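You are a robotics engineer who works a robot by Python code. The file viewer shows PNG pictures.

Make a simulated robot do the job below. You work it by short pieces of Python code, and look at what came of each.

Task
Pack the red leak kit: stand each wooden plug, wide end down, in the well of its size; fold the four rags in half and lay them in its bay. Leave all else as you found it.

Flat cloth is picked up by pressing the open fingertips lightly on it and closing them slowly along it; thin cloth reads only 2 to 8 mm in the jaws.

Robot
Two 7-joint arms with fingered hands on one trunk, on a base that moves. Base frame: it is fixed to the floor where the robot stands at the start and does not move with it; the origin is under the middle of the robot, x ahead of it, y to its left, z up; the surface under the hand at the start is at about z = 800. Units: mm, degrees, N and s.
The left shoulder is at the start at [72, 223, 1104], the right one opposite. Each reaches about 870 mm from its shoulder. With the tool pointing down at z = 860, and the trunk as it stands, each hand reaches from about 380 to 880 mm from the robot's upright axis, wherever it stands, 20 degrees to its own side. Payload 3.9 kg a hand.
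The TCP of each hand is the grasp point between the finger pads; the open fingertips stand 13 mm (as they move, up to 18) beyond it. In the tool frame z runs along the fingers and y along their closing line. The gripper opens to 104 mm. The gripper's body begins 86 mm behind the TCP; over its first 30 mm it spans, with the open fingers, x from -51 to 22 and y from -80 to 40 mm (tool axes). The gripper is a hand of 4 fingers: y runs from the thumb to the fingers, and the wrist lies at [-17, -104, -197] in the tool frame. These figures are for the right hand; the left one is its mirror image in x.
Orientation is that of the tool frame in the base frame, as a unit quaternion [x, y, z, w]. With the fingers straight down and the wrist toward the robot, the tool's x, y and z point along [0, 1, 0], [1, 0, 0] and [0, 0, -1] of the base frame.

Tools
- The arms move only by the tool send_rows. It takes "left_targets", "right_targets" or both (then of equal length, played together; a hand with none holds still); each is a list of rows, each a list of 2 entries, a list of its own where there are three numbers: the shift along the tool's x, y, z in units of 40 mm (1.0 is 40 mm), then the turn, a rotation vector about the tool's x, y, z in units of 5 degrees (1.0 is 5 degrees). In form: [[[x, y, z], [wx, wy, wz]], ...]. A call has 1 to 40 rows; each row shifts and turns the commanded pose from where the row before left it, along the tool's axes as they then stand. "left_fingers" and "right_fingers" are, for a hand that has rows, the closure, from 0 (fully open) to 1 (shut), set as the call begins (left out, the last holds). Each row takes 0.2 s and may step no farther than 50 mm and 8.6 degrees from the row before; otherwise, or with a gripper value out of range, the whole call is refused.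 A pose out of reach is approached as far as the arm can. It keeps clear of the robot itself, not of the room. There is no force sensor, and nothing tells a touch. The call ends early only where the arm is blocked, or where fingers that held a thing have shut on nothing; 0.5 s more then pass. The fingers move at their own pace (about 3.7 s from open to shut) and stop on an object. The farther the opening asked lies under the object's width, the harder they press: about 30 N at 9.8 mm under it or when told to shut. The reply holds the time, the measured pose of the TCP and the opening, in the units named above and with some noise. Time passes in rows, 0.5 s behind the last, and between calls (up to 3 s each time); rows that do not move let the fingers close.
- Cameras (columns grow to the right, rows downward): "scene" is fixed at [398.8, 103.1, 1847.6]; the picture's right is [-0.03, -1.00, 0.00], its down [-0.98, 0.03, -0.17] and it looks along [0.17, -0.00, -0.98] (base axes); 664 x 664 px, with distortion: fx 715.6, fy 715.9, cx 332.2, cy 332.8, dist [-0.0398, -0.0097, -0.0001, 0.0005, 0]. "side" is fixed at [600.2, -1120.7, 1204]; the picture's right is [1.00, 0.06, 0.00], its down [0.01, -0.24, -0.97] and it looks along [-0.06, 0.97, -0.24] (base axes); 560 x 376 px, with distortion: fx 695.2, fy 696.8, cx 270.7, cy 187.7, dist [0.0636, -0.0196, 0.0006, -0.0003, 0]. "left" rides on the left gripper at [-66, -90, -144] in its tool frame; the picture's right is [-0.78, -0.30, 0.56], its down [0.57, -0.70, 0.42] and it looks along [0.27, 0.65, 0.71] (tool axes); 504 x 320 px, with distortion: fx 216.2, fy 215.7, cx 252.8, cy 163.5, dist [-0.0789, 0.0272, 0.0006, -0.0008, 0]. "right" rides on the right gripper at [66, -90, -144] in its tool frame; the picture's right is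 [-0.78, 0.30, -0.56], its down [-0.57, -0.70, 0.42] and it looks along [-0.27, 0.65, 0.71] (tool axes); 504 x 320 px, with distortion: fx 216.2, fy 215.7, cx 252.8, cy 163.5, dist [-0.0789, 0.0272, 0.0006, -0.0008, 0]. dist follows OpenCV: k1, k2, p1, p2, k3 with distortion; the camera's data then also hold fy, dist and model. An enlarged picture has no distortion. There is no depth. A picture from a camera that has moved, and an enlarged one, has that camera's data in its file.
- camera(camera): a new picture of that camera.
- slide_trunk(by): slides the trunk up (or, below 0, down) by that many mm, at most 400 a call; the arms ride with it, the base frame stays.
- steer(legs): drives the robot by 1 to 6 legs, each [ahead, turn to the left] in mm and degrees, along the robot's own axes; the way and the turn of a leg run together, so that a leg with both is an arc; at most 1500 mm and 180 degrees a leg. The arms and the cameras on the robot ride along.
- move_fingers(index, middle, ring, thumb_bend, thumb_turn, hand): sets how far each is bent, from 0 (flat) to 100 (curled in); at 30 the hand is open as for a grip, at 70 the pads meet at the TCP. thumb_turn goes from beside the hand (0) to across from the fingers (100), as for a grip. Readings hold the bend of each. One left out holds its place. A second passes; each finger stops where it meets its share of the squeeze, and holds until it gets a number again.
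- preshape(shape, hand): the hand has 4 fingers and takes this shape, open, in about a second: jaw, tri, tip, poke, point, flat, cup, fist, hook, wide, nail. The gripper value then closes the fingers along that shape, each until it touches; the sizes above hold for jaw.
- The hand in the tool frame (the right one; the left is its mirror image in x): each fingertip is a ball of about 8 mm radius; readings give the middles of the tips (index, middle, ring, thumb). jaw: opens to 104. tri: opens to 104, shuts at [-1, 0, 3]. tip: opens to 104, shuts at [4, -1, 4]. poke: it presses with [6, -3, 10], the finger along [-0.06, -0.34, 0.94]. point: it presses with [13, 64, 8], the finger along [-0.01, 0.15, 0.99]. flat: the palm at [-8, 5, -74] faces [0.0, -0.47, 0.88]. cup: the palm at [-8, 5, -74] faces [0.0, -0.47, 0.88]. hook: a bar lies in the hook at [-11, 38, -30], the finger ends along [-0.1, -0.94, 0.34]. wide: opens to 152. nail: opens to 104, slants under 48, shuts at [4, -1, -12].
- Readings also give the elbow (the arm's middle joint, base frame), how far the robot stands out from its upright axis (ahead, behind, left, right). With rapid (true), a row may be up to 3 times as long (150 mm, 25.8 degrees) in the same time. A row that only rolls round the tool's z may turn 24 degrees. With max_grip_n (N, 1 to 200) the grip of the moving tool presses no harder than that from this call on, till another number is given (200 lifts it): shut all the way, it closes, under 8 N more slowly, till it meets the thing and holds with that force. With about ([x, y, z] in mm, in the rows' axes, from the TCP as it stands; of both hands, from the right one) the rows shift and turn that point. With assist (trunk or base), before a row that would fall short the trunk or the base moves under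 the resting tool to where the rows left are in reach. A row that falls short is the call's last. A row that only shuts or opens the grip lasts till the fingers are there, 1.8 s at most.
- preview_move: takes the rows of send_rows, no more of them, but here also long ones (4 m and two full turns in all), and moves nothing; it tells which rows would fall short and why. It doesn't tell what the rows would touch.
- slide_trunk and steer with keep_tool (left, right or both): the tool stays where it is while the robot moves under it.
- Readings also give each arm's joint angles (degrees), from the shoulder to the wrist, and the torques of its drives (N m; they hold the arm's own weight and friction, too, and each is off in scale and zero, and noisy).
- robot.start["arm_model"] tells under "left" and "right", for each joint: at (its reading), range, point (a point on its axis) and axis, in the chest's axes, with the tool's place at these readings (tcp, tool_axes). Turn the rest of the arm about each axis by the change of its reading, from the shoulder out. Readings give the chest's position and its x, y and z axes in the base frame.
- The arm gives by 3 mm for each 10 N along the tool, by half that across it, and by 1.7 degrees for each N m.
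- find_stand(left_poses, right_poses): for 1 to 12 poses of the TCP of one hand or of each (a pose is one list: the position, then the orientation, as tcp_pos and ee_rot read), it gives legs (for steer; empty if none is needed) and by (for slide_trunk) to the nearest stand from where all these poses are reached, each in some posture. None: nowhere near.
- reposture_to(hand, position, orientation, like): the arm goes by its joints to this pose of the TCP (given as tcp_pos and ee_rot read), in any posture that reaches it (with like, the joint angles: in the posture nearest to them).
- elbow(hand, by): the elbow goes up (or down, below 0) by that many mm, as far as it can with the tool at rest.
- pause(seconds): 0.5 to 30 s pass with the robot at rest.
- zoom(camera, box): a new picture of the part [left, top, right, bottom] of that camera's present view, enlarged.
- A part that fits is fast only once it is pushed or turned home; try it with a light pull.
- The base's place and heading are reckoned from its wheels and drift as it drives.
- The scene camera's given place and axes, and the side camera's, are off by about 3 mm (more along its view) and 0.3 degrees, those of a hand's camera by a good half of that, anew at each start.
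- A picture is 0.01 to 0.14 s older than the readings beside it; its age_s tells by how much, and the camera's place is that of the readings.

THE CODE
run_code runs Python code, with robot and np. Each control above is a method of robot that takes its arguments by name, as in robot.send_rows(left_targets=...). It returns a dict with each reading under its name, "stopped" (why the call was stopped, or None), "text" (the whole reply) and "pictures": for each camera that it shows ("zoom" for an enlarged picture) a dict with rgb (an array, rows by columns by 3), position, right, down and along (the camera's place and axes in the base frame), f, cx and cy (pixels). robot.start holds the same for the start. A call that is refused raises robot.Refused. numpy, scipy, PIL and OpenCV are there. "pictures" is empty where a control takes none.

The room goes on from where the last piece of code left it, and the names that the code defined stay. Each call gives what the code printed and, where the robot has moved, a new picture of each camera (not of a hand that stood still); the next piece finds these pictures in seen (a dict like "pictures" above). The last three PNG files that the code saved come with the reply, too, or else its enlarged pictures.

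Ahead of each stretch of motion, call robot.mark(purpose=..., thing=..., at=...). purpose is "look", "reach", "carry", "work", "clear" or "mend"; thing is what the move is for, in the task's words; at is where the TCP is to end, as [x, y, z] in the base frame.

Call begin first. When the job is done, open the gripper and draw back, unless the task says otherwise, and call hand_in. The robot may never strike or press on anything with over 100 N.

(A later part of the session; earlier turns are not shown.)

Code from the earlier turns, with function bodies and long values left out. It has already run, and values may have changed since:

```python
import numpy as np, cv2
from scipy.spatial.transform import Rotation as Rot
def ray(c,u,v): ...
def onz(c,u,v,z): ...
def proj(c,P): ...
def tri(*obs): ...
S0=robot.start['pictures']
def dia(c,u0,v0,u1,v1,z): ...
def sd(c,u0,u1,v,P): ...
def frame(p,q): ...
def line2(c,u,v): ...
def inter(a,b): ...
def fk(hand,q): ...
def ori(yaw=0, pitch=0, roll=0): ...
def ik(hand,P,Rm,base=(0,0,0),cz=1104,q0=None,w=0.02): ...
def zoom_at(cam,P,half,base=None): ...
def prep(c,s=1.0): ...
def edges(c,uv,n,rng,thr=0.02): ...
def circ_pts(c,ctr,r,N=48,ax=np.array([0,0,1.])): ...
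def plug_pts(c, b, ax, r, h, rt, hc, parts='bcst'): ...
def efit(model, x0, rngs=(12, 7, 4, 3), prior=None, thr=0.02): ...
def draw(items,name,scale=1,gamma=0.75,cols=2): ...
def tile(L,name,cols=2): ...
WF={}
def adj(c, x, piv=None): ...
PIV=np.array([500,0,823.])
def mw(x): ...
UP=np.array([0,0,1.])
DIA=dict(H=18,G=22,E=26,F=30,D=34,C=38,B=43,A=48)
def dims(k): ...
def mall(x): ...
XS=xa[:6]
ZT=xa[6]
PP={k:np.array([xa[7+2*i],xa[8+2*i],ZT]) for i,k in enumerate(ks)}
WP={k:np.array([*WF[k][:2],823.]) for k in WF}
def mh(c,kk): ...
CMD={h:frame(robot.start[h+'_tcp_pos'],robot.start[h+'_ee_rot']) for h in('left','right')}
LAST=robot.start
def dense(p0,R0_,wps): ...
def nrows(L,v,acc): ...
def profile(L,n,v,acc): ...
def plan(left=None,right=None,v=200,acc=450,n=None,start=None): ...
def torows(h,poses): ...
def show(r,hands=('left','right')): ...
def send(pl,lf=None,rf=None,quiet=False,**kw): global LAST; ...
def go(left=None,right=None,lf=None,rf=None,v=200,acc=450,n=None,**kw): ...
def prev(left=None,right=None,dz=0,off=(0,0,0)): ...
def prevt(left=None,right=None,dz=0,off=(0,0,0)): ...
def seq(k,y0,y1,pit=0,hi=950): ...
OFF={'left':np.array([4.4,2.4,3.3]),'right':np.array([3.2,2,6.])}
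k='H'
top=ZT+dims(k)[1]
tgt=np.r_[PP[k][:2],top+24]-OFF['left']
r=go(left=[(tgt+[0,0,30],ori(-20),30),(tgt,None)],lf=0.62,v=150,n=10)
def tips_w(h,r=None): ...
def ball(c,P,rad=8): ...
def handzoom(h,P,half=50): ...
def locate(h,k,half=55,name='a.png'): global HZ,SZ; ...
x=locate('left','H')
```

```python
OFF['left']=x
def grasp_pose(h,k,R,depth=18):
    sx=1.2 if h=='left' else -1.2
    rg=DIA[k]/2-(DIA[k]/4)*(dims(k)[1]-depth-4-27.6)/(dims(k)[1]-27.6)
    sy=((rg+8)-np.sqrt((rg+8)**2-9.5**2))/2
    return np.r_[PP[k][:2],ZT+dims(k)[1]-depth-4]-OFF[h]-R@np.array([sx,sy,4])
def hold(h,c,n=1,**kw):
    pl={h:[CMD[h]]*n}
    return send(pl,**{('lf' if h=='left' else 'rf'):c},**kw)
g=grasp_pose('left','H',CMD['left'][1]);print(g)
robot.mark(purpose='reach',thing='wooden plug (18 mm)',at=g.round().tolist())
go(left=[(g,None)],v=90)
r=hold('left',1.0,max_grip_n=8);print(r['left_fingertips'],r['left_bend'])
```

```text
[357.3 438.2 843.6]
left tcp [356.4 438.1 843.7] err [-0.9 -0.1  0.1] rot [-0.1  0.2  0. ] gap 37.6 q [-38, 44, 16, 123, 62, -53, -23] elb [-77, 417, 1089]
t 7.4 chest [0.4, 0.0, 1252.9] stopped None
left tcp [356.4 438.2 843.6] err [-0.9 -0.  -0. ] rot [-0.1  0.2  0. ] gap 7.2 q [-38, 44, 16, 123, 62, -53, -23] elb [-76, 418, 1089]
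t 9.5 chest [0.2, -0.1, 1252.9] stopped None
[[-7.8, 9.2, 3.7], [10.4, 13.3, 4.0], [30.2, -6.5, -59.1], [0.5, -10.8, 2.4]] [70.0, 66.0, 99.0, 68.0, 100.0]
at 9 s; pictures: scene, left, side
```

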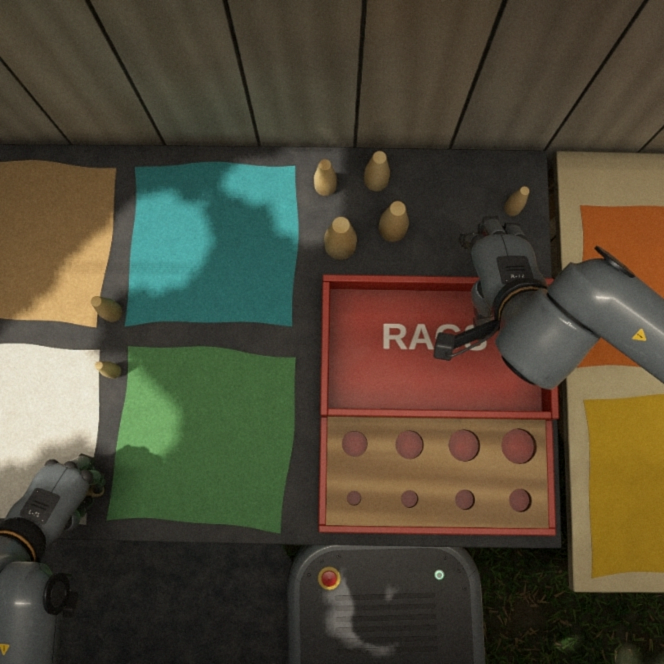

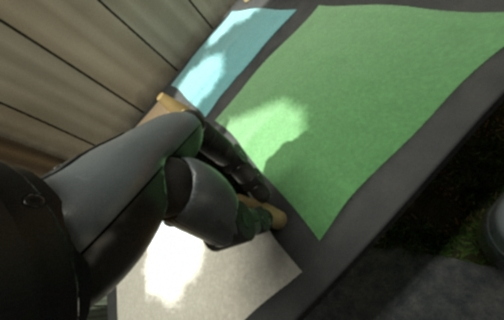

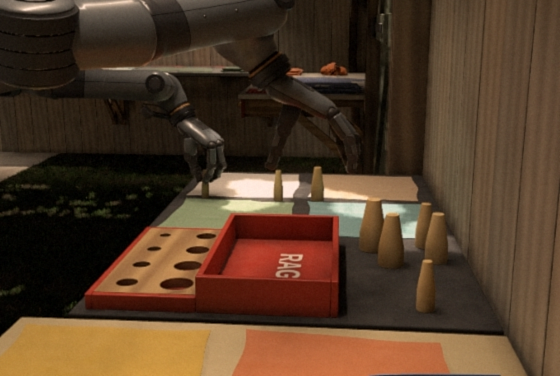

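```python
def axis(a,b): v=np.array([np.tan(np.radians(a)),np.tan(np.radians(b)),1]);return v/np.linalg.norm(v)
INH={}
def inhand(h,k,name='a.png',side=True):
    # pose of the gripped plug while it still stands on the table
    hz=adj(zoom_at(h,PP[k]-OFF[h]+[0,0,45],55),np.r_[OFF[h],0,0,0])
    sz=adj(zoom_at('side',PP[k]+[0,0,55],50,S0['side']),XS,PIV)
    def m(x):
        L=[(hz,*plug_pts(hz,x[:3],axis(*x[3:]),*dims(k),'bcst'))]
        if side: L.append((sz,*plug_pts(sz,x[:3],axis(*x[3:]),*dims(k),'bcst')))
        return L
    x0=np.r_[PP[k],0,0]
    x,q=efit(m,x0,rngs=(14,8,5,3),prior=lambda y:(y-x0)*[.3,.3,1,.3,.3]);print('moved',x-x0,q)
    draw(m(x),name,scale=2,gamma=0.6,cols=1)
    p,R=frame(LAST[h+'_tcp_pos'],LAST[h+'_ee_rot'])
    INH[h]=(R.T@(x[:3]-OFF[h]-p),R.T@axis(*x[3:]));print('in hand',INH[h][0],np.round(INH[h][1],3).tolist())
inhand('left','H')
```

```text
moved [-1.5  1.2  0.8  1.3  0.3] (0.35, 123, 137)
in hand [ 2.3  0.9 46.9] [0.01, 0.018, -1.0]
at 9 s; pictures: a.png
```

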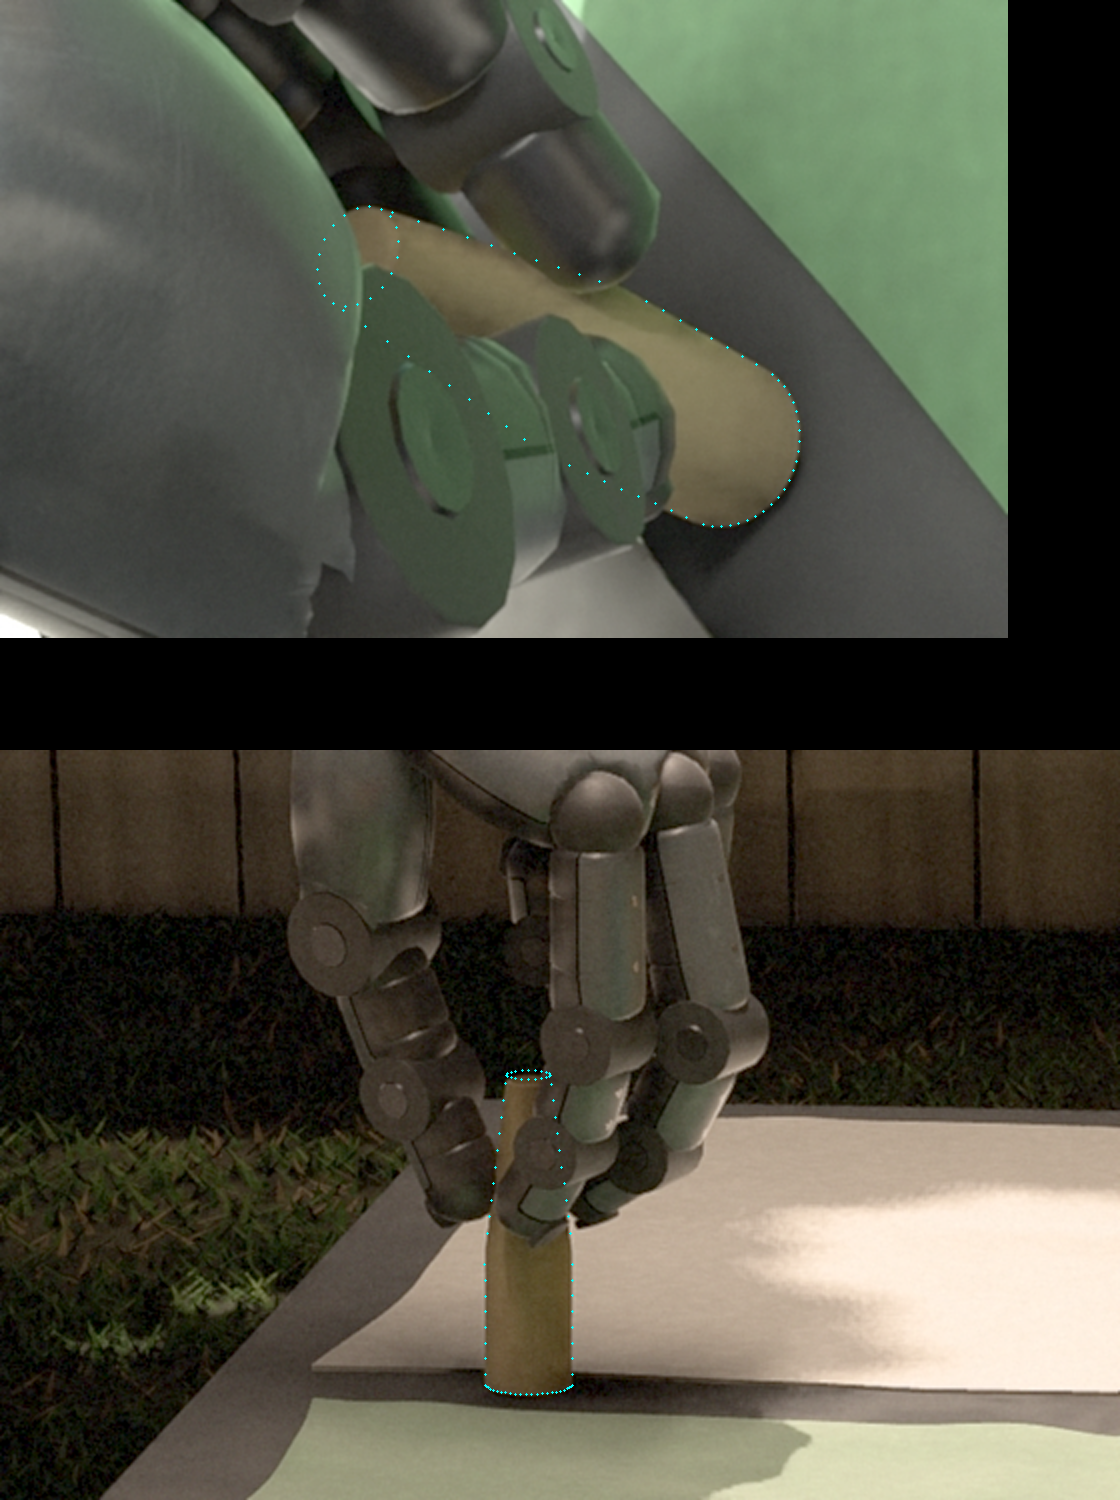

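```python
def upright(h,Rn):
    a=Rn@INH[h][1];v=np.cross(a,UP);s=np.linalg.norm(v)
    return Rot.from_rotvec(v/max(s,1e-9)*np.arcsin(s)).as_matrix()@Rn
def hover_pose(h,k,Rn,dz=8):
    R=upright(h,Rn);return WP[k]+[0,0,dz]-OFF[h]-R@INH[h][0],R
def check(pl):
    a={h+'_targets':torows(h,ps[:40]) for h,ps in pl.items()}
    t=robot.preview_move(**a)['text'];ok='every row is in reach' in t
    if not ok: print(t)
    return ok
p,R=hover_pose('left','H',ori(-40))
p0=CMD['left'][0]
pl=plan(left=[(p0+[0,0,55],None,35),([410,270,905],ori(-35),120),(p+[0,0,35],R,25),(p,R)],v=200)
if check(pl):
    robot.mark(purpose='carry',thing='wooden plug (18 mm)',at=p.round().tolist())
    r=send(pl);print(r['left_fingertips'])
```

```text
left hand would fall short: row 12, 13 (row 12: the arm would meet the robot's body; short by 23.0 mm and 1.0 degrees; another posture of the arm reaches the last pose; with assist the robot looks for a place from which the rows are in reach)
left fingertips at the last pose, as now bent (base frame): [[337.0, 59.0, 870.0], [353.0, 71.0, 870.0], [348.0, 99.0, 933.0], [327.0, 78.0, 872.0]]
at 9 s; pictures: scene, side
```

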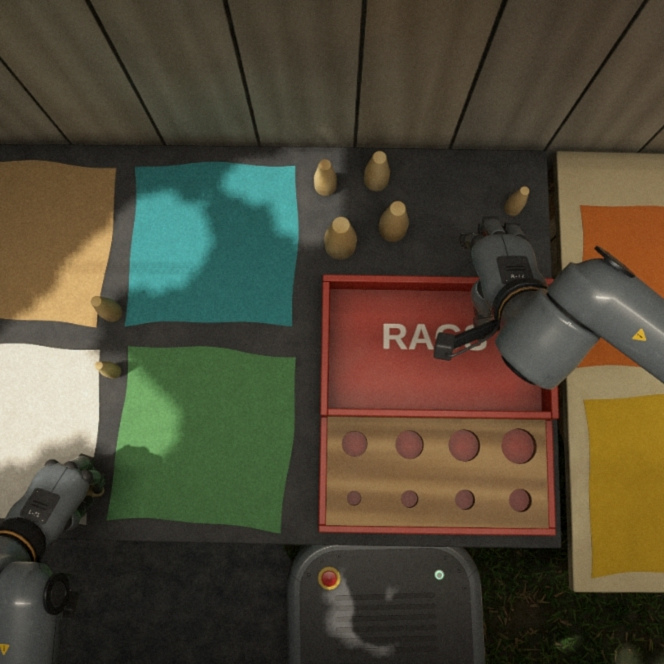

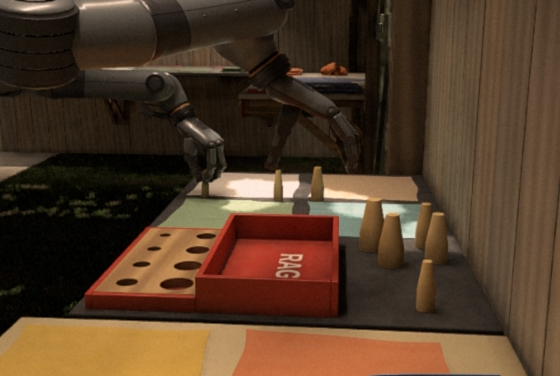

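```python
def check(pl,verbose=True):
    a={h+'_targets':torows(h,ps[:40]) for h,ps in pl.items()}
    t=robot.preview_move(**a)['text'];ok='every row is in reach' in t
    if not ok and verbose: print(t[:170])
    return ok
for yaw in(-25,-40,-55,-70):
  for bx in(410,460):
    p,R=hover_pose('left','H',ori(yaw))
    pl=plan(left=[(p0+[0,0,45],None,30),([bx,260,890],ori((yaw-20)/2),120),(p+[10,15,14],R,15),(p,R)],v=200)
    print(yaw,bx,check(pl))
```

```text
-25 410 True
-25 460 True
-40 410 True
-40 460 True
-55 410 True
-55 460 True
-70 410 True
-70 460 True
at 9 s; pictures: scene, side
```

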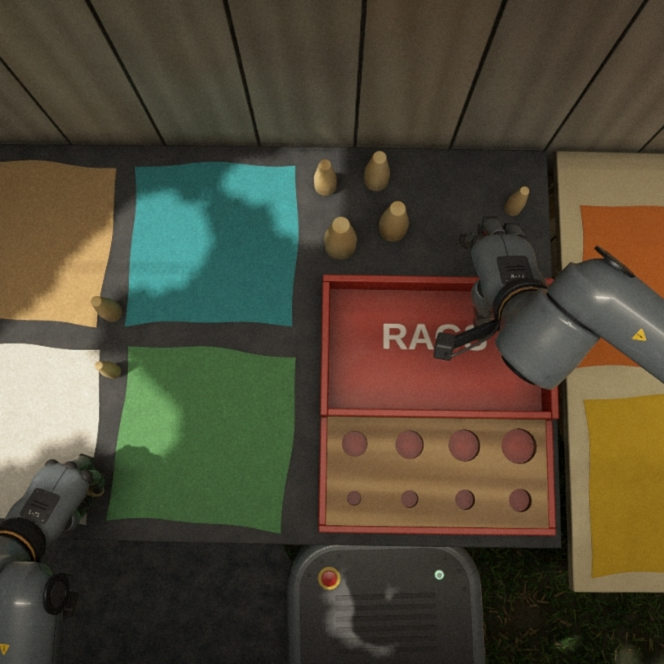

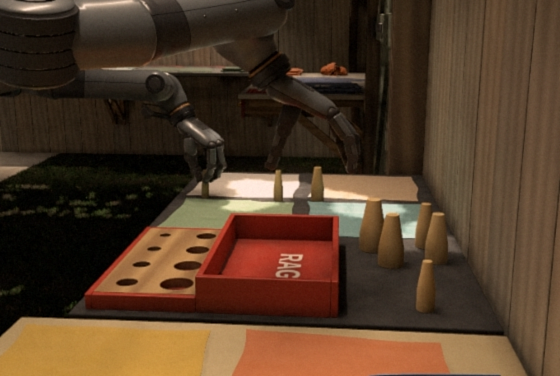

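```python
p,R=hover_pose('left','H',ori(-55))
pl=plan(left=[(p0+[0,0,45],None,30),([420,260,890],ori(-40),120),(p+[10,15,14],R,15),(p,R)],v=200)
if check(pl):
    robot.mark(purpose='carry',thing='wooden plug (18 mm)',at=p.round().tolist())
    r=send(pl);print(r['left_fingertips'])
```

```text
left tcp [334.7  72.2 873.5] err [-1.2 -0.6  0.3] rot [-0.4 -0.1  0.1] gap 7.0 q [-14, 40, -40, 142, 22, -64, -4] elb [18, 392, 1023]
t 12.8 chest [0.1, -0.1, 1254.3] stopped None
[[-7.8, 9.2, 3.7], [10.9, 13.1, 2.4], [29.7, -5.1, -64.4], [-0.5, -11.1, 3.3]]
at 13 s; pictures: scene, left, side
```

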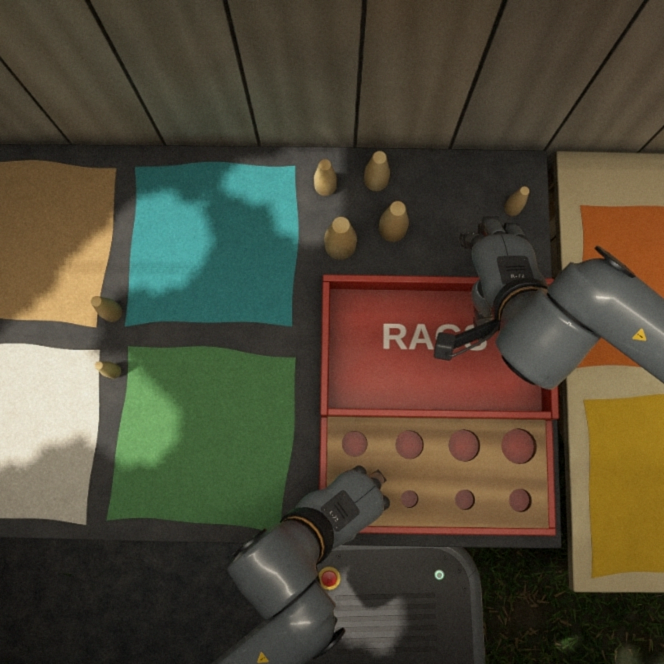

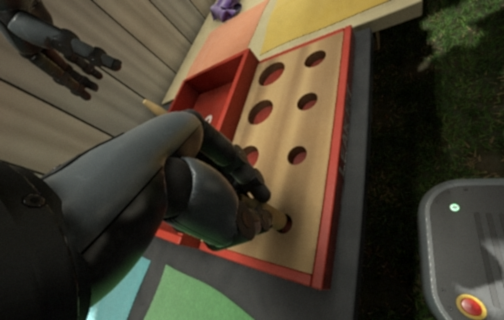

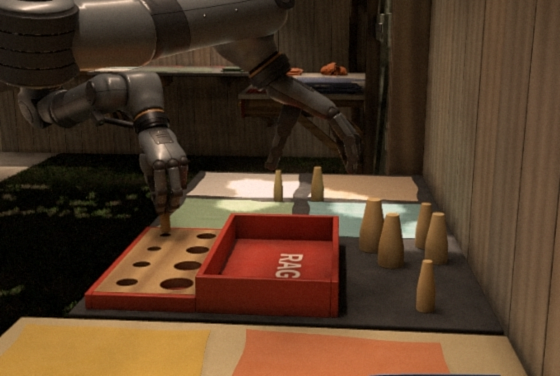

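```python
FILLED=[]
def hull_mask(c,uv,b,ax,k,grow=1.0):
    r,hh,rt,hc=dims(k)
    pts=np.vstack([circ_pts(c,np.array(b)+ax*z,rr+grow,24,ax)[0] for z,rr in((0,r),(hc,r),(hh,rt))]).astype(np.float32)
    H=cv2.convexHull(pts);return np.array([cv2.pointPolygonTest(H,(float(u),float(v)),False)<0 for u,v in uv])
def finger_mask(c,uv,h,off):
    p,R=frame(LAST[h+'_tcp_pos'],LAST[h+'_ee_rot']);ok=np.ones(len(uv),bool);T=np.array(LAST[h+'_fingertips'])
    B=[]
    for i in(0,1,3):
        s=1 if i<3 else -1
        for d,rad in(((0,0,0),9.5),((0,8*s,-10),11.5),((0,14*s,-20),13),((0,18*s,-35),14),((0,22*s,-55),17)): B.append((p+off+R@(T[i]+d),rad))
    for P,rad in B:
        H=ball(c,P,rad)[0].astype(np.float32)
        ok&=np.array([cv2.pointPolygonTest(H,(float(u),float(v)),False)<0 for u,v in uv])
    return ok
def align(h,k,others=None,name='a.png',x0=None,rngs=(20,12,7,4,3),half=55):
    global AL
    p,R=frame(LAST[h+'_tcp_pos'],LAST[h+'_ee_rot']);o0=OFF[h].copy()
    base=robot.camera(camera=h)['pictures'][h]
    bt=p+R@INH[h][0];ax0=R@INH[h][1]
    hz=zoom_at(h,bt+ax0*15,half,base)
    if others is None: others=[j for j in WP if j!=k and j not in FILLED and np.linalg.norm(WP[j]-WP[k])<175]
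    wz={}
    for j in others:
        u,v=proj(base,WP[j]-o0)[0]
        if 15<u<490 and 12<v<308: wz[j]=zoom_at(h,WP[j]-o0,45,base)
    wz[k]=hz;masks={}
    for j,c in wz.items():
        uv,_=circ_pts(c,WP[j]-o0,WF[j][2]);masks[j]=hull_mask(c,uv,bt,ax0,k,1.5)&finger_mask(c,uv,h,0)
    def mwell(x):
        L=[]
        for j,c in wz.items():
            if masks[j].sum()<8: continue
            cc=adj(c,x,WP[k]);uv,n=circ_pts(cc,WP[j],WF[j][2]);L.append((cc,uv[masks[j]],n[masks[j]]))
        return L
    xc,q1=efit(mwell,np.r_[o0,0,0,0],rngs=(22,12,6,3),prior=lambda y:np.r_[(y[:3]-o0)/4,y[3:]/0.25])
    hc_=adj(hz,xc,WP[k]);sz=adj(zoom_at('side',WP[k]+[0,0,28],46,S0['side']),XS,PIV)
    b0=bt+xc[:3]
    y0=np.r_[b0,np.degrees(np.arctan2(ax0[0],ax0[2])),np.degrees(np.arctan2(ax0[1],ax0[2]))] if x0 is None else np.array(x0,float)
    mk={id(c):finger_mask(c,plug_pts(c,y0[:3],axis(*y0[3:]),*dims(k))[0],h,xc[:3]) for c in(hc_,sz)}
    def m(y):
        L=[]
        for c in(hc_,sz):
            uv,n=plug_pts(c,y[:3],axis(*y[3:]),*dims(k));L.append((c,uv[mk[id(c)]],n[mk[id(c)]]))
        return L
    y,q2=efit(m,y0,rngs=rngs,prior=lambda y:(y-y0)*0.2,thr=0.012)
    print('cam off',np.round(xc,2).tolist(),q1,'| plug fit',q2,'shift from expected',y-y0)
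    print('foot - well',np.round(y[:3]-WP[k],2).tolist(),'tilt',y[3:])
    it=m(y)+[(c,*circ_pts(c,WP[k],WF[k][2])) for c in(hc_,sz)]
    draw(it,name,scale=2,gamma=0.6,cols=1)
    AL=dict(b=y[:3],ax=axis(*y[3:]),off=xc[:3],p=p,R=R,wells=mwell(xc))
    return AL
al=align('left','H')
draw(al['wells'],'b.png',cols=3)
```

```text
cam off [7.78, 1.13, 3.26, 0.15, -0.54, 0.26] (0.4, 193, 194) | plug fit (0.47, 54, 62) shift from expected [ 1.3 -0.3 -0.9 -5.6  1.1]
foot - well [2.82, -1.23, 5.99] tilt [-5.6  1.4]
at 13 s; pictures: a.png, b.png
```

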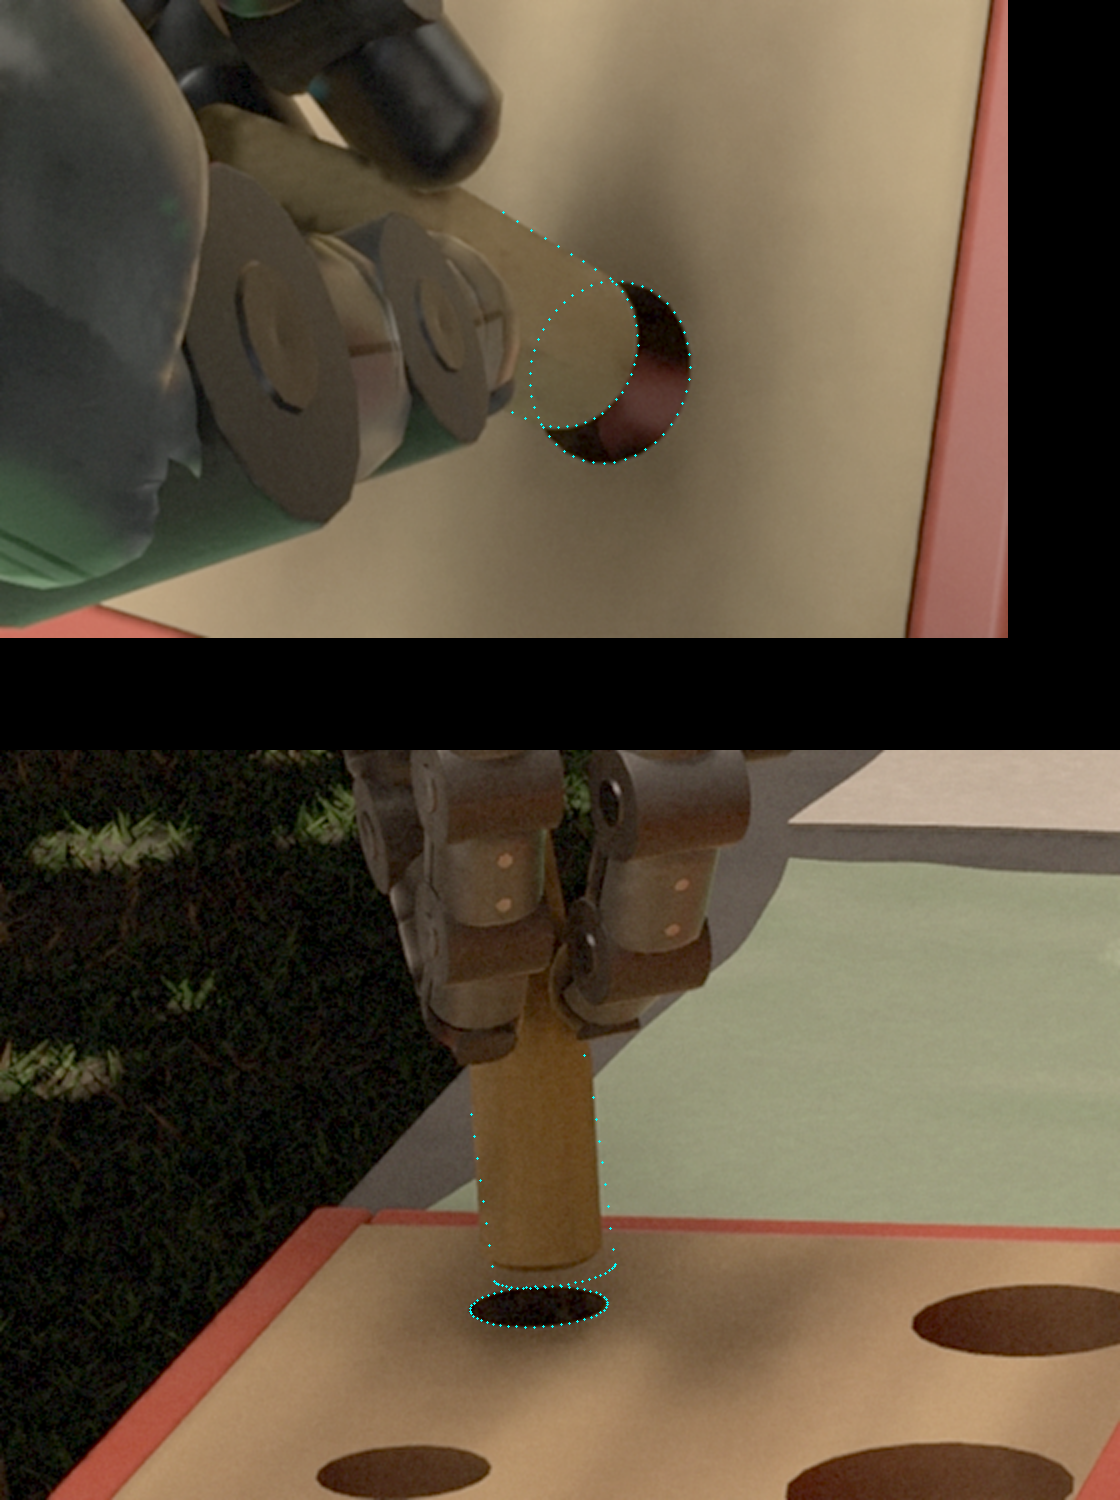

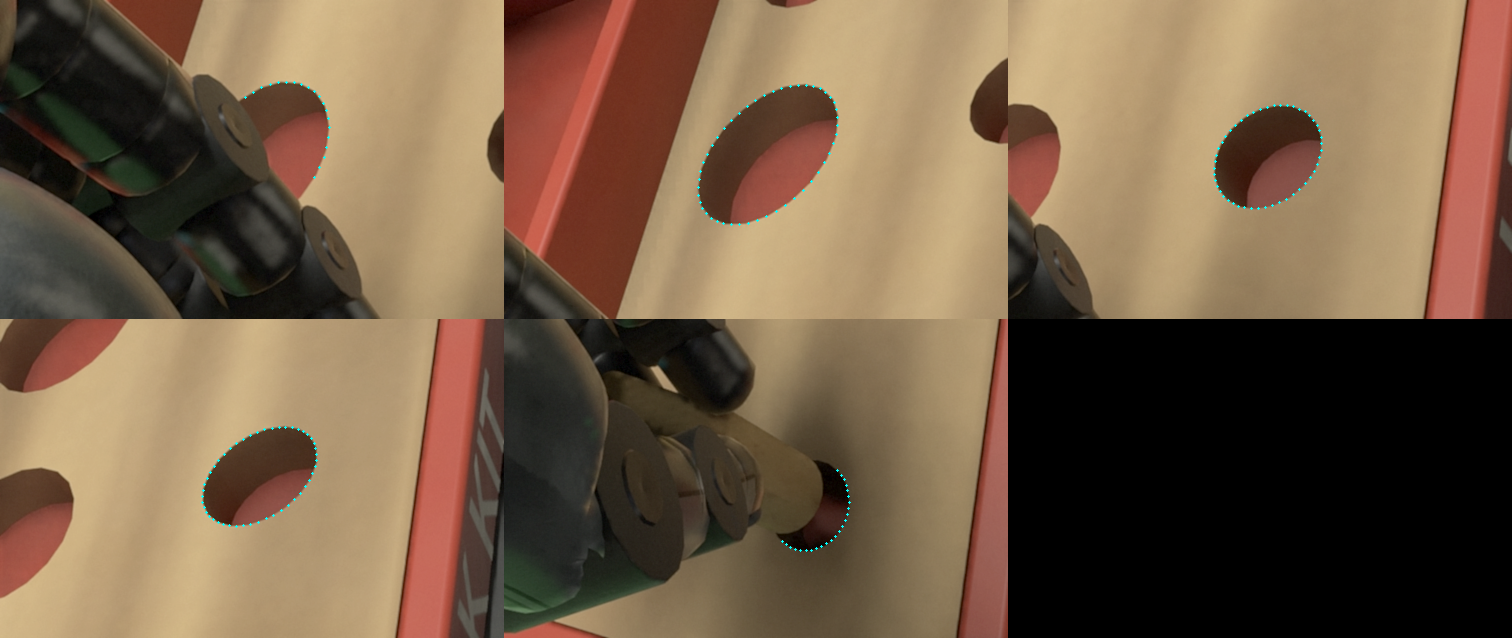

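```python
def refit(h,k,hc_,sz,y0,off,name='a.png',starts=None):
    mk={id(c):finger_mask(c,plug_pts(c,y0[:3],axis(*y0[3:]),*dims(k))[0],h,off) for c in(hc_,sz)}
    def m(y):
        L=[]
        for c in(hc_,sz):
            uv,n=plug_pts(c,y[:3],axis(*y[3:]),*dims(k));L.append((c,uv[mk[id(c)]],n[mk[id(c)]]))
        return L
    best=None
    for d in (starts or [(0,0,0),(0,0,2.5),(-2,0,2),(2,0,2),(0,2,2),(0,-2,2),(0,0,-2)]):
        ys=y0+np.r_[d,0,0]
        y,q=efit(m,ys,rngs=(12,7,4,3),prior=lambda y:(y-y0)*0.2,thr=0.012)
        sc=q[1]-3*q[0]
        if best is None or sc>best[0]: best=(sc,y,q)
    return best[1],best[2],m
def align(h,k,others=None,name='a.png',x0=None,half=55,starts=None):
    global AL
    p,R=frame(LAST[h+'_tcp_pos'],LAST[h+'_ee_rot']);o0=OFF[h].copy()
    base=robot.camera(camera=h)['pictures'][h]
    bt=p+R@INH[h][0];ax0=R@INH[h][1]
    hz=zoom_at(h,bt+ax0*15,half,base)
    if others is None: others=[j for j in WP if j!=k and j not in FILLED and np.linalg.norm(WP[j]-WP[k])<175]
    wz={}
    for j in others:
        u,v=proj(base,WP[j]-o0)[0]
        if 15<u<490 and 12<v<308: wz[j]=zoom_at(h,WP[j]-o0,45,base)
    wz[k]=hz;masks={}
    for j,c in wz.items():
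        uv,_=circ_pts(c,WP[j]-o0,WF[j][2]);masks[j]=hull_mask(c,uv,bt,ax0,k,1.5)&finger_mask(c,uv,h,0)
        for f_ in FILLED: masks[j]&=hull_mask(c,uv,WP[f_]-o0-[0,0,16],UP,f_,2)
    # seated plugs serve as landmarks too
    pz={}
    for j in FILLED:
        u,v=proj(base,WP[j]-o0+[0,0,25])[0]
        if 25<u<480 and 20<v<300 and np.linalg.norm(WP[j]-WP[k])<120:
            c=zoom_at(h,WP[j]-o0,50,base);uv,_=circ_pts(c,WP[j]-o0,WF[j][2])
            wz[j]=c;masks[j]=hull_mask(c,uv,WP[j]-o0,UP,j,-0.5)&finger_mask(c,uv,h,0)&hull_mask(c,uv,bt,ax0,k,1.5)&False
    def mwell(x):
        L=[]
        for j,c in wz.items():
            if masks[j].sum()<8: continue
            cc=adj(c,x,WP[k]);uv,n=circ_pts(cc,WP[j],WF[j][2]);L.append((cc,uv[masks[j]],n[masks[j]]))
        return L
    xc,q1=efit(mwell,np.r_[o0,0,0,0],rngs=(22,12,6,3),prior=lambda y:np.r_[(y[:3]-o0)/4,y[3:]/0.25])
    hc_=adj(hz,xc,WP[k]);sz=adj(zoom_at('side',WP[k]+[0,0,28],46,S0['side']),XS,PIV)
    y0=np.r_[bt+xc[:3],np.degrees(np.arctan2(ax0[0],ax0[2])),np.degrees(np.arctan2(ax0[1],ax0[2]))] if x0 is None else np.array(x0,float)
    y,q2,m=refit(h,k,hc_,sz,y0,xc[:3],starts=starts)
    print('cam off',np.round(xc,2).tolist(),q1,'| plug fit',q2,'shift from expected',y-y0)
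    print('foot - well',np.round(y[:3]-WP[k],2).tolist(),'tilt',y[3:])
    draw(m(y)+[(c,*circ_pts(c,WP[k],WF[k][2])) for c in(hc_,sz)],name,scale=2,gamma=0.6,cols=1)
    AL=dict(b=y[:3],ax=axis(*y[3:]),off=xc[:3],p=p,R=R,wells=mwell(xc))
    return AL
al=align('left','H')
```

```text
cam off [7.77, 1.14, 3.27, 0.15, -0.54, 0.26] (0.41, 193, 194) | plug fit (0.24, 68, 76) shift from expected [-0.9  0.5  2.4 -0.2 -0.7]
foot - well [0.62, -0.48, 9.33] tilt [-0.3 -0.3]
at 13 s; pictures: a.png
```

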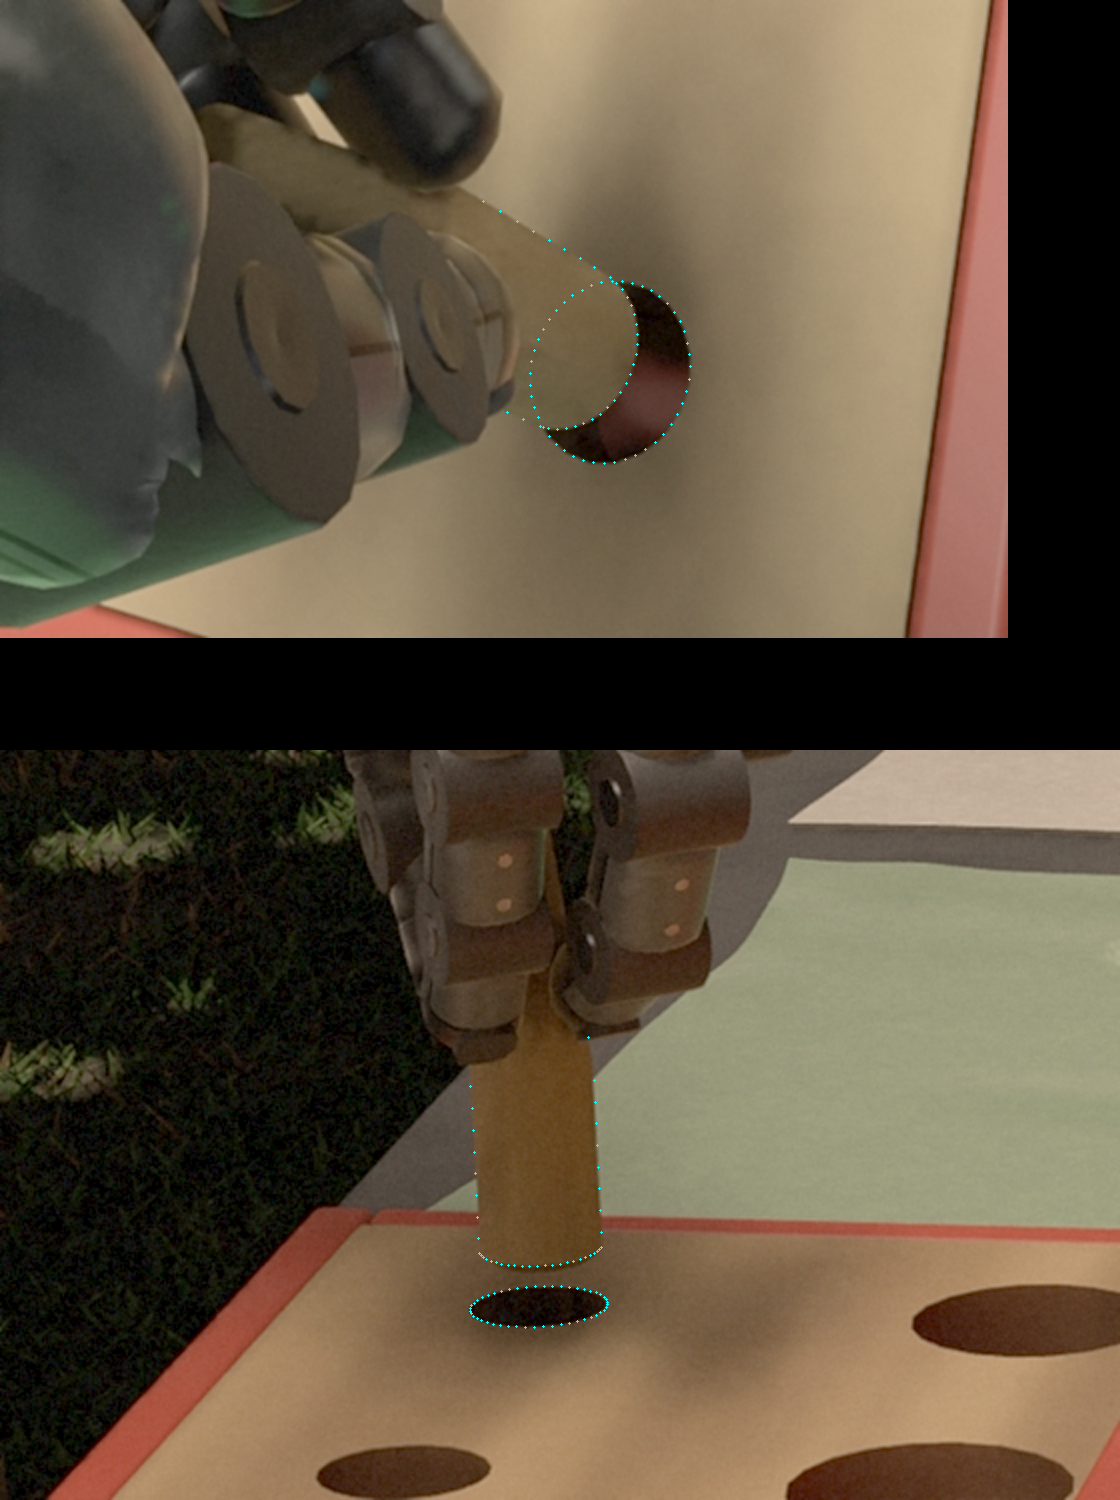

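```python
def insert(h,k,depth=14.5,fix_tilt=True,pre=3.5):
    pc,Rc=CMD[h];b=AL['b'];a=AL['ax']
    v=np.cross(a,UP);s=np.linalg.norm(v)
    dR=Rot.from_rotvec(v/max(s,1e-9)*np.arcsin(s)).as_matrix() if (fix_tilt and s>np.radians(1.0)) else np.eye(3)
    arm=(AL['p']+AL['off'])-b
    p1=pc+(WP[k]+[0,0,pre]-b)+(dR@arm-arm);R1=dR@Rc
    p2=p1-[0,0,pre+depth]
    robot.mark(purpose='carry',thing='wooden plug (%d mm)'%DIA[k],at=p2.round().tolist())
    half=Rot.from_rotvec(Rot.from_matrix(dR).as_rotvec()*0.7).as_matrix()@Rc
    q=pc+(p1-pc)*np.array([0.7,0.7,0.35])
    ps=[(q,half),(p1+[0,0,1],R1),(p1-[0,0,1.5],R1)]
    zs=[pre+1.5,pre+6,pre+11,pre+depth]
    ps+=[(p1-[0,0,z],R1) for z in zs if z<=pre+depth]
    r=send({h:ps});print(r[h+'_fingertips']);return r
def look_in(h,k,name='a.png'):
    p,R=frame(LAST[h+'_tcp_pos'],LAST[h+'_ee_rot'])
    hz=adj(zoom_at(h,WP[k]-AL['off']+[0,0,10],55),np.r_[AL['off'],0,0,0]);sz=adj(zoom_at('side',WP[k]+[0,0,28],46,S0['side']),XS,PIV)
    draw([(c,*plug_pts(c,WP[k]-[0,0,16],UP,*dims(k),'cst')) for c in(hz,sz)],name,scale=1,gamma=0.6,cols=2)
insert('left','H');look_in('left','H')
```

```text
left tcp [335.   73.  850.2] err [-0.3 -0.2  0.9] rot [ 0.  -0.1  0. ] gap 7.0 q [-16, 39, -41, 138, 20, -62, -5] elb [12, 387, 1021]
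t 14.4 chest [0.1, -0.1, 1254.0] stopped None
[[-7.8, 9.2, 3.7], [10.9, 13.1, 2.4], [29.7, -5.1, -64.4], [-0.5, -11.1, 3.3]]
at 14 s; pictures: scene, left, side, a.png
```

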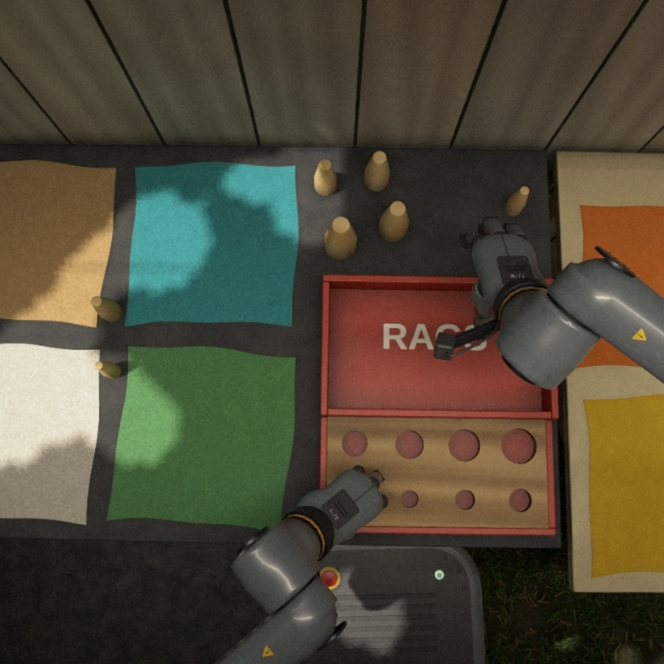

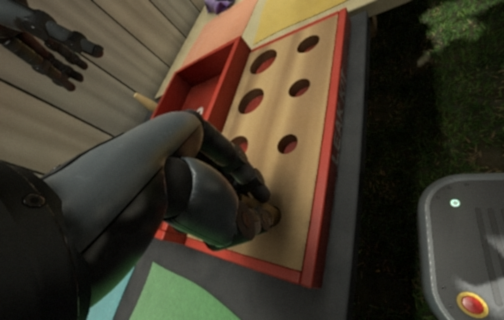

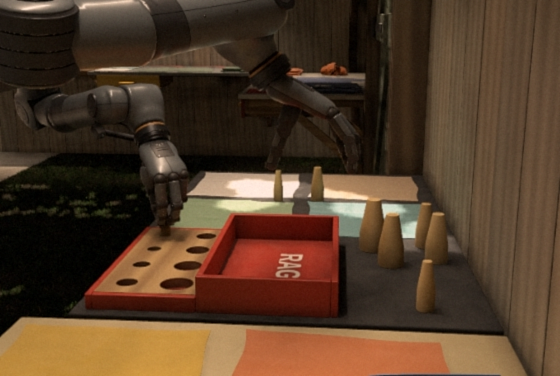

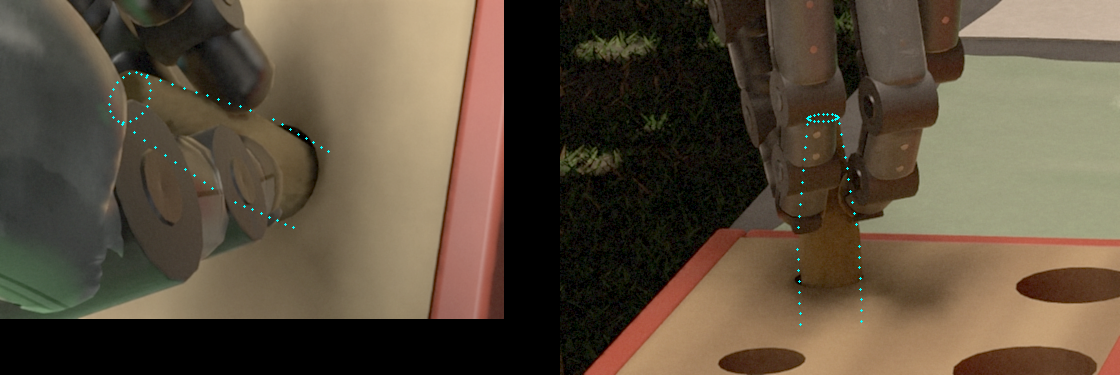

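```python
OFFP={'left':np.array([5.1,1.2,4.7])}; OFFW={'left':np.array([6.9,1.6,5.0])}
def clos(gap): return 1-gap/100.
def release(h,k,gap=36,n=3):
    robot.mark(purpose='clear',thing='wooden plug (%d mm)'%DIA[k],at=CMD[h][0].round().tolist())
    r=hold(h,clos(gap),1,quiet=True);print('gap',r[h+'_finger_gap'],r['t']);FILLED.append(k)
OFF['left']=OFFP['left']
k='G';tgt=np.r_[PP[k][:2],ZT+dims(k)[1]+22]-OFF['left']
p0=CMD['left'][0]
pl=plan(left=[(p0+[0,0,44],None,14),([440,200,905],ori(-40),100),(tgt+[0,0,12],ori(-20),12),(tgt,None)],v=200)
if check(pl):
    release('left','H',38)
    robot.mark(purpose='reach',thing='wooden plug (22 mm)',at=tgt.round().tolist())
    send(pl)
    x=locate('left','G')
```

```text
gap 38.8 16.0
left tcp [528.7 421.5 887. ] err [-0.7 -0.2 -0. ] rot [0.  0.2 0. ] gap 38.9 q [-3, 49, 2, 104, 57, -62, -13] elb [86, 442, 1063]
t 19.3 chest [0.3, -0.6, 1253.7] stopped None
offset [6.4 0.2 4.7] (0.48, 67, 81) plug told [528.1 422.7 795.9]
at 19 s; pictures: scene, left, side, a.png
```

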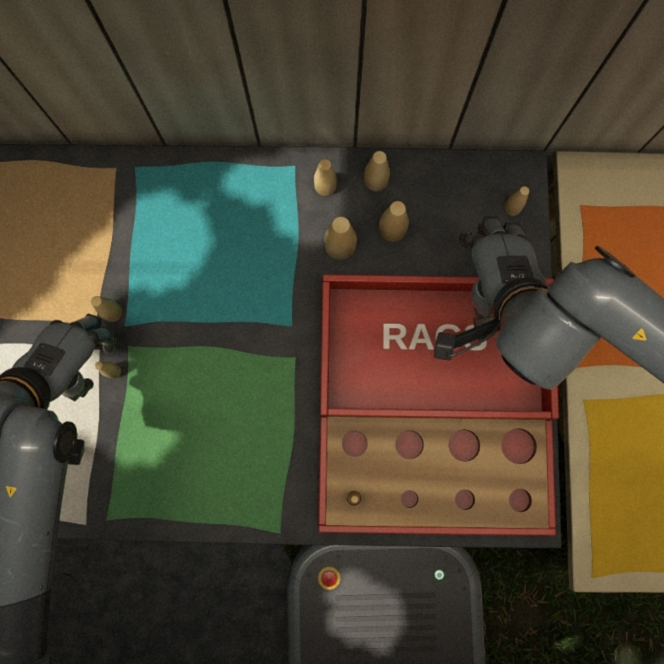

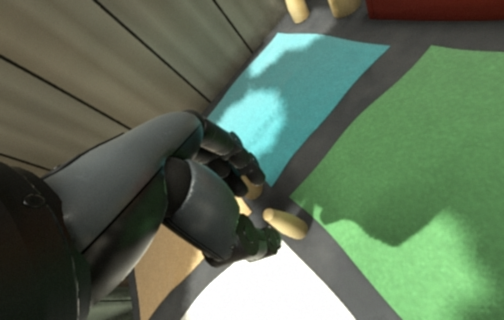

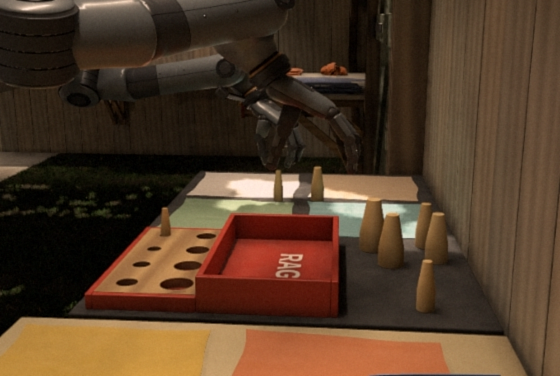

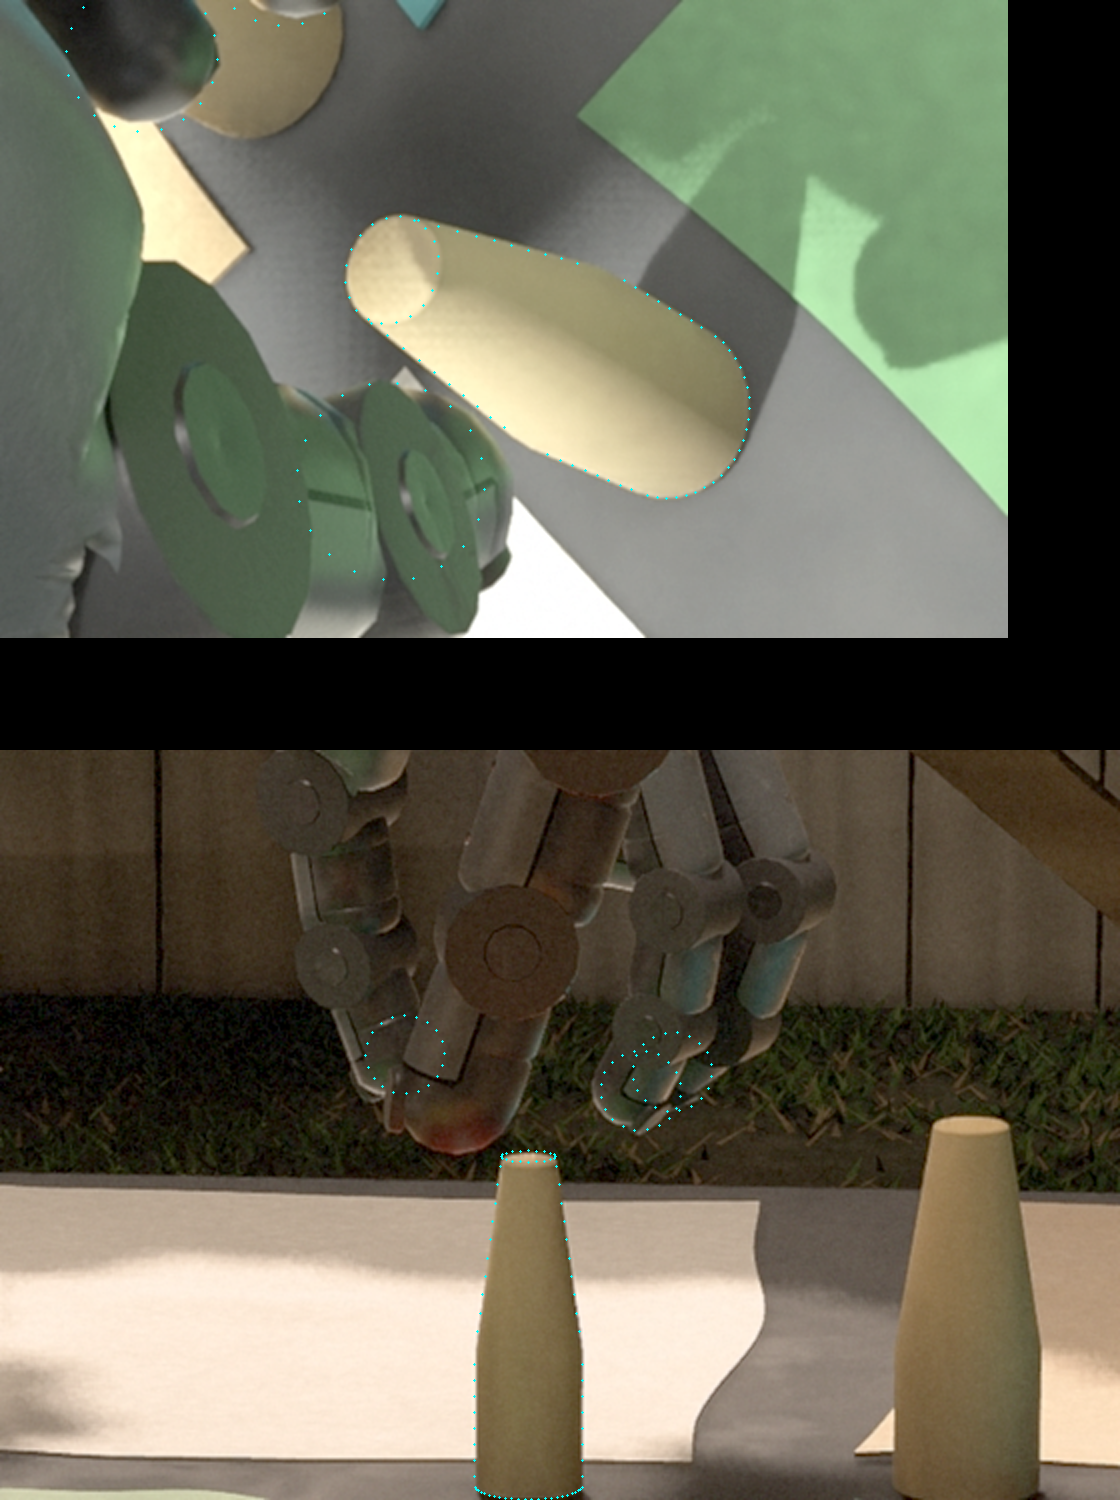

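```python
def grab(h,k,depth=18,N=8):
    g=grasp_pose(h,k,CMD[h][1],depth)
    robot.mark(purpose='reach',thing='wooden plug (%d mm)'%DIA[k],at=g.round().tolist())
    go(**{h:[(g,None)]},v=90,quiet=True)
    r=hold(h,1.0,max_grip_n=N);print(r[h+'_fingertips'],r[h+'_bend'])
    inhand(h,k)
OFF['left']=x
grab('left','G')
```

```text
left tcp [525.5 422.3 846.6] err [-0.7  0.3 -0.5] rot [0.1 0.1 0. ] gap 10.0 q [-3, 47, -1, 100, 56, -58, -15] elb [84, 433, 1053]
t 22.4 chest [0.3, -0.4, 1253.7] stopped None
[[-8.6, 11.4, 4.4], [11.3, 12.3, 3.4], [29.7, -5.7, -58.7], [-0.2, -13.2, 2.2]] [67.0, 66.0, 98.0, 66.0, 100.0]
moved [-2.8  0.5  0.4  0.7 -0.5] (0.4, 121, 135)
in hand [ 0.6 -0.4 50.3] [-0.003, 0.012, -1.0]
at 22 s; pictures: scene, left, side, a.png
```

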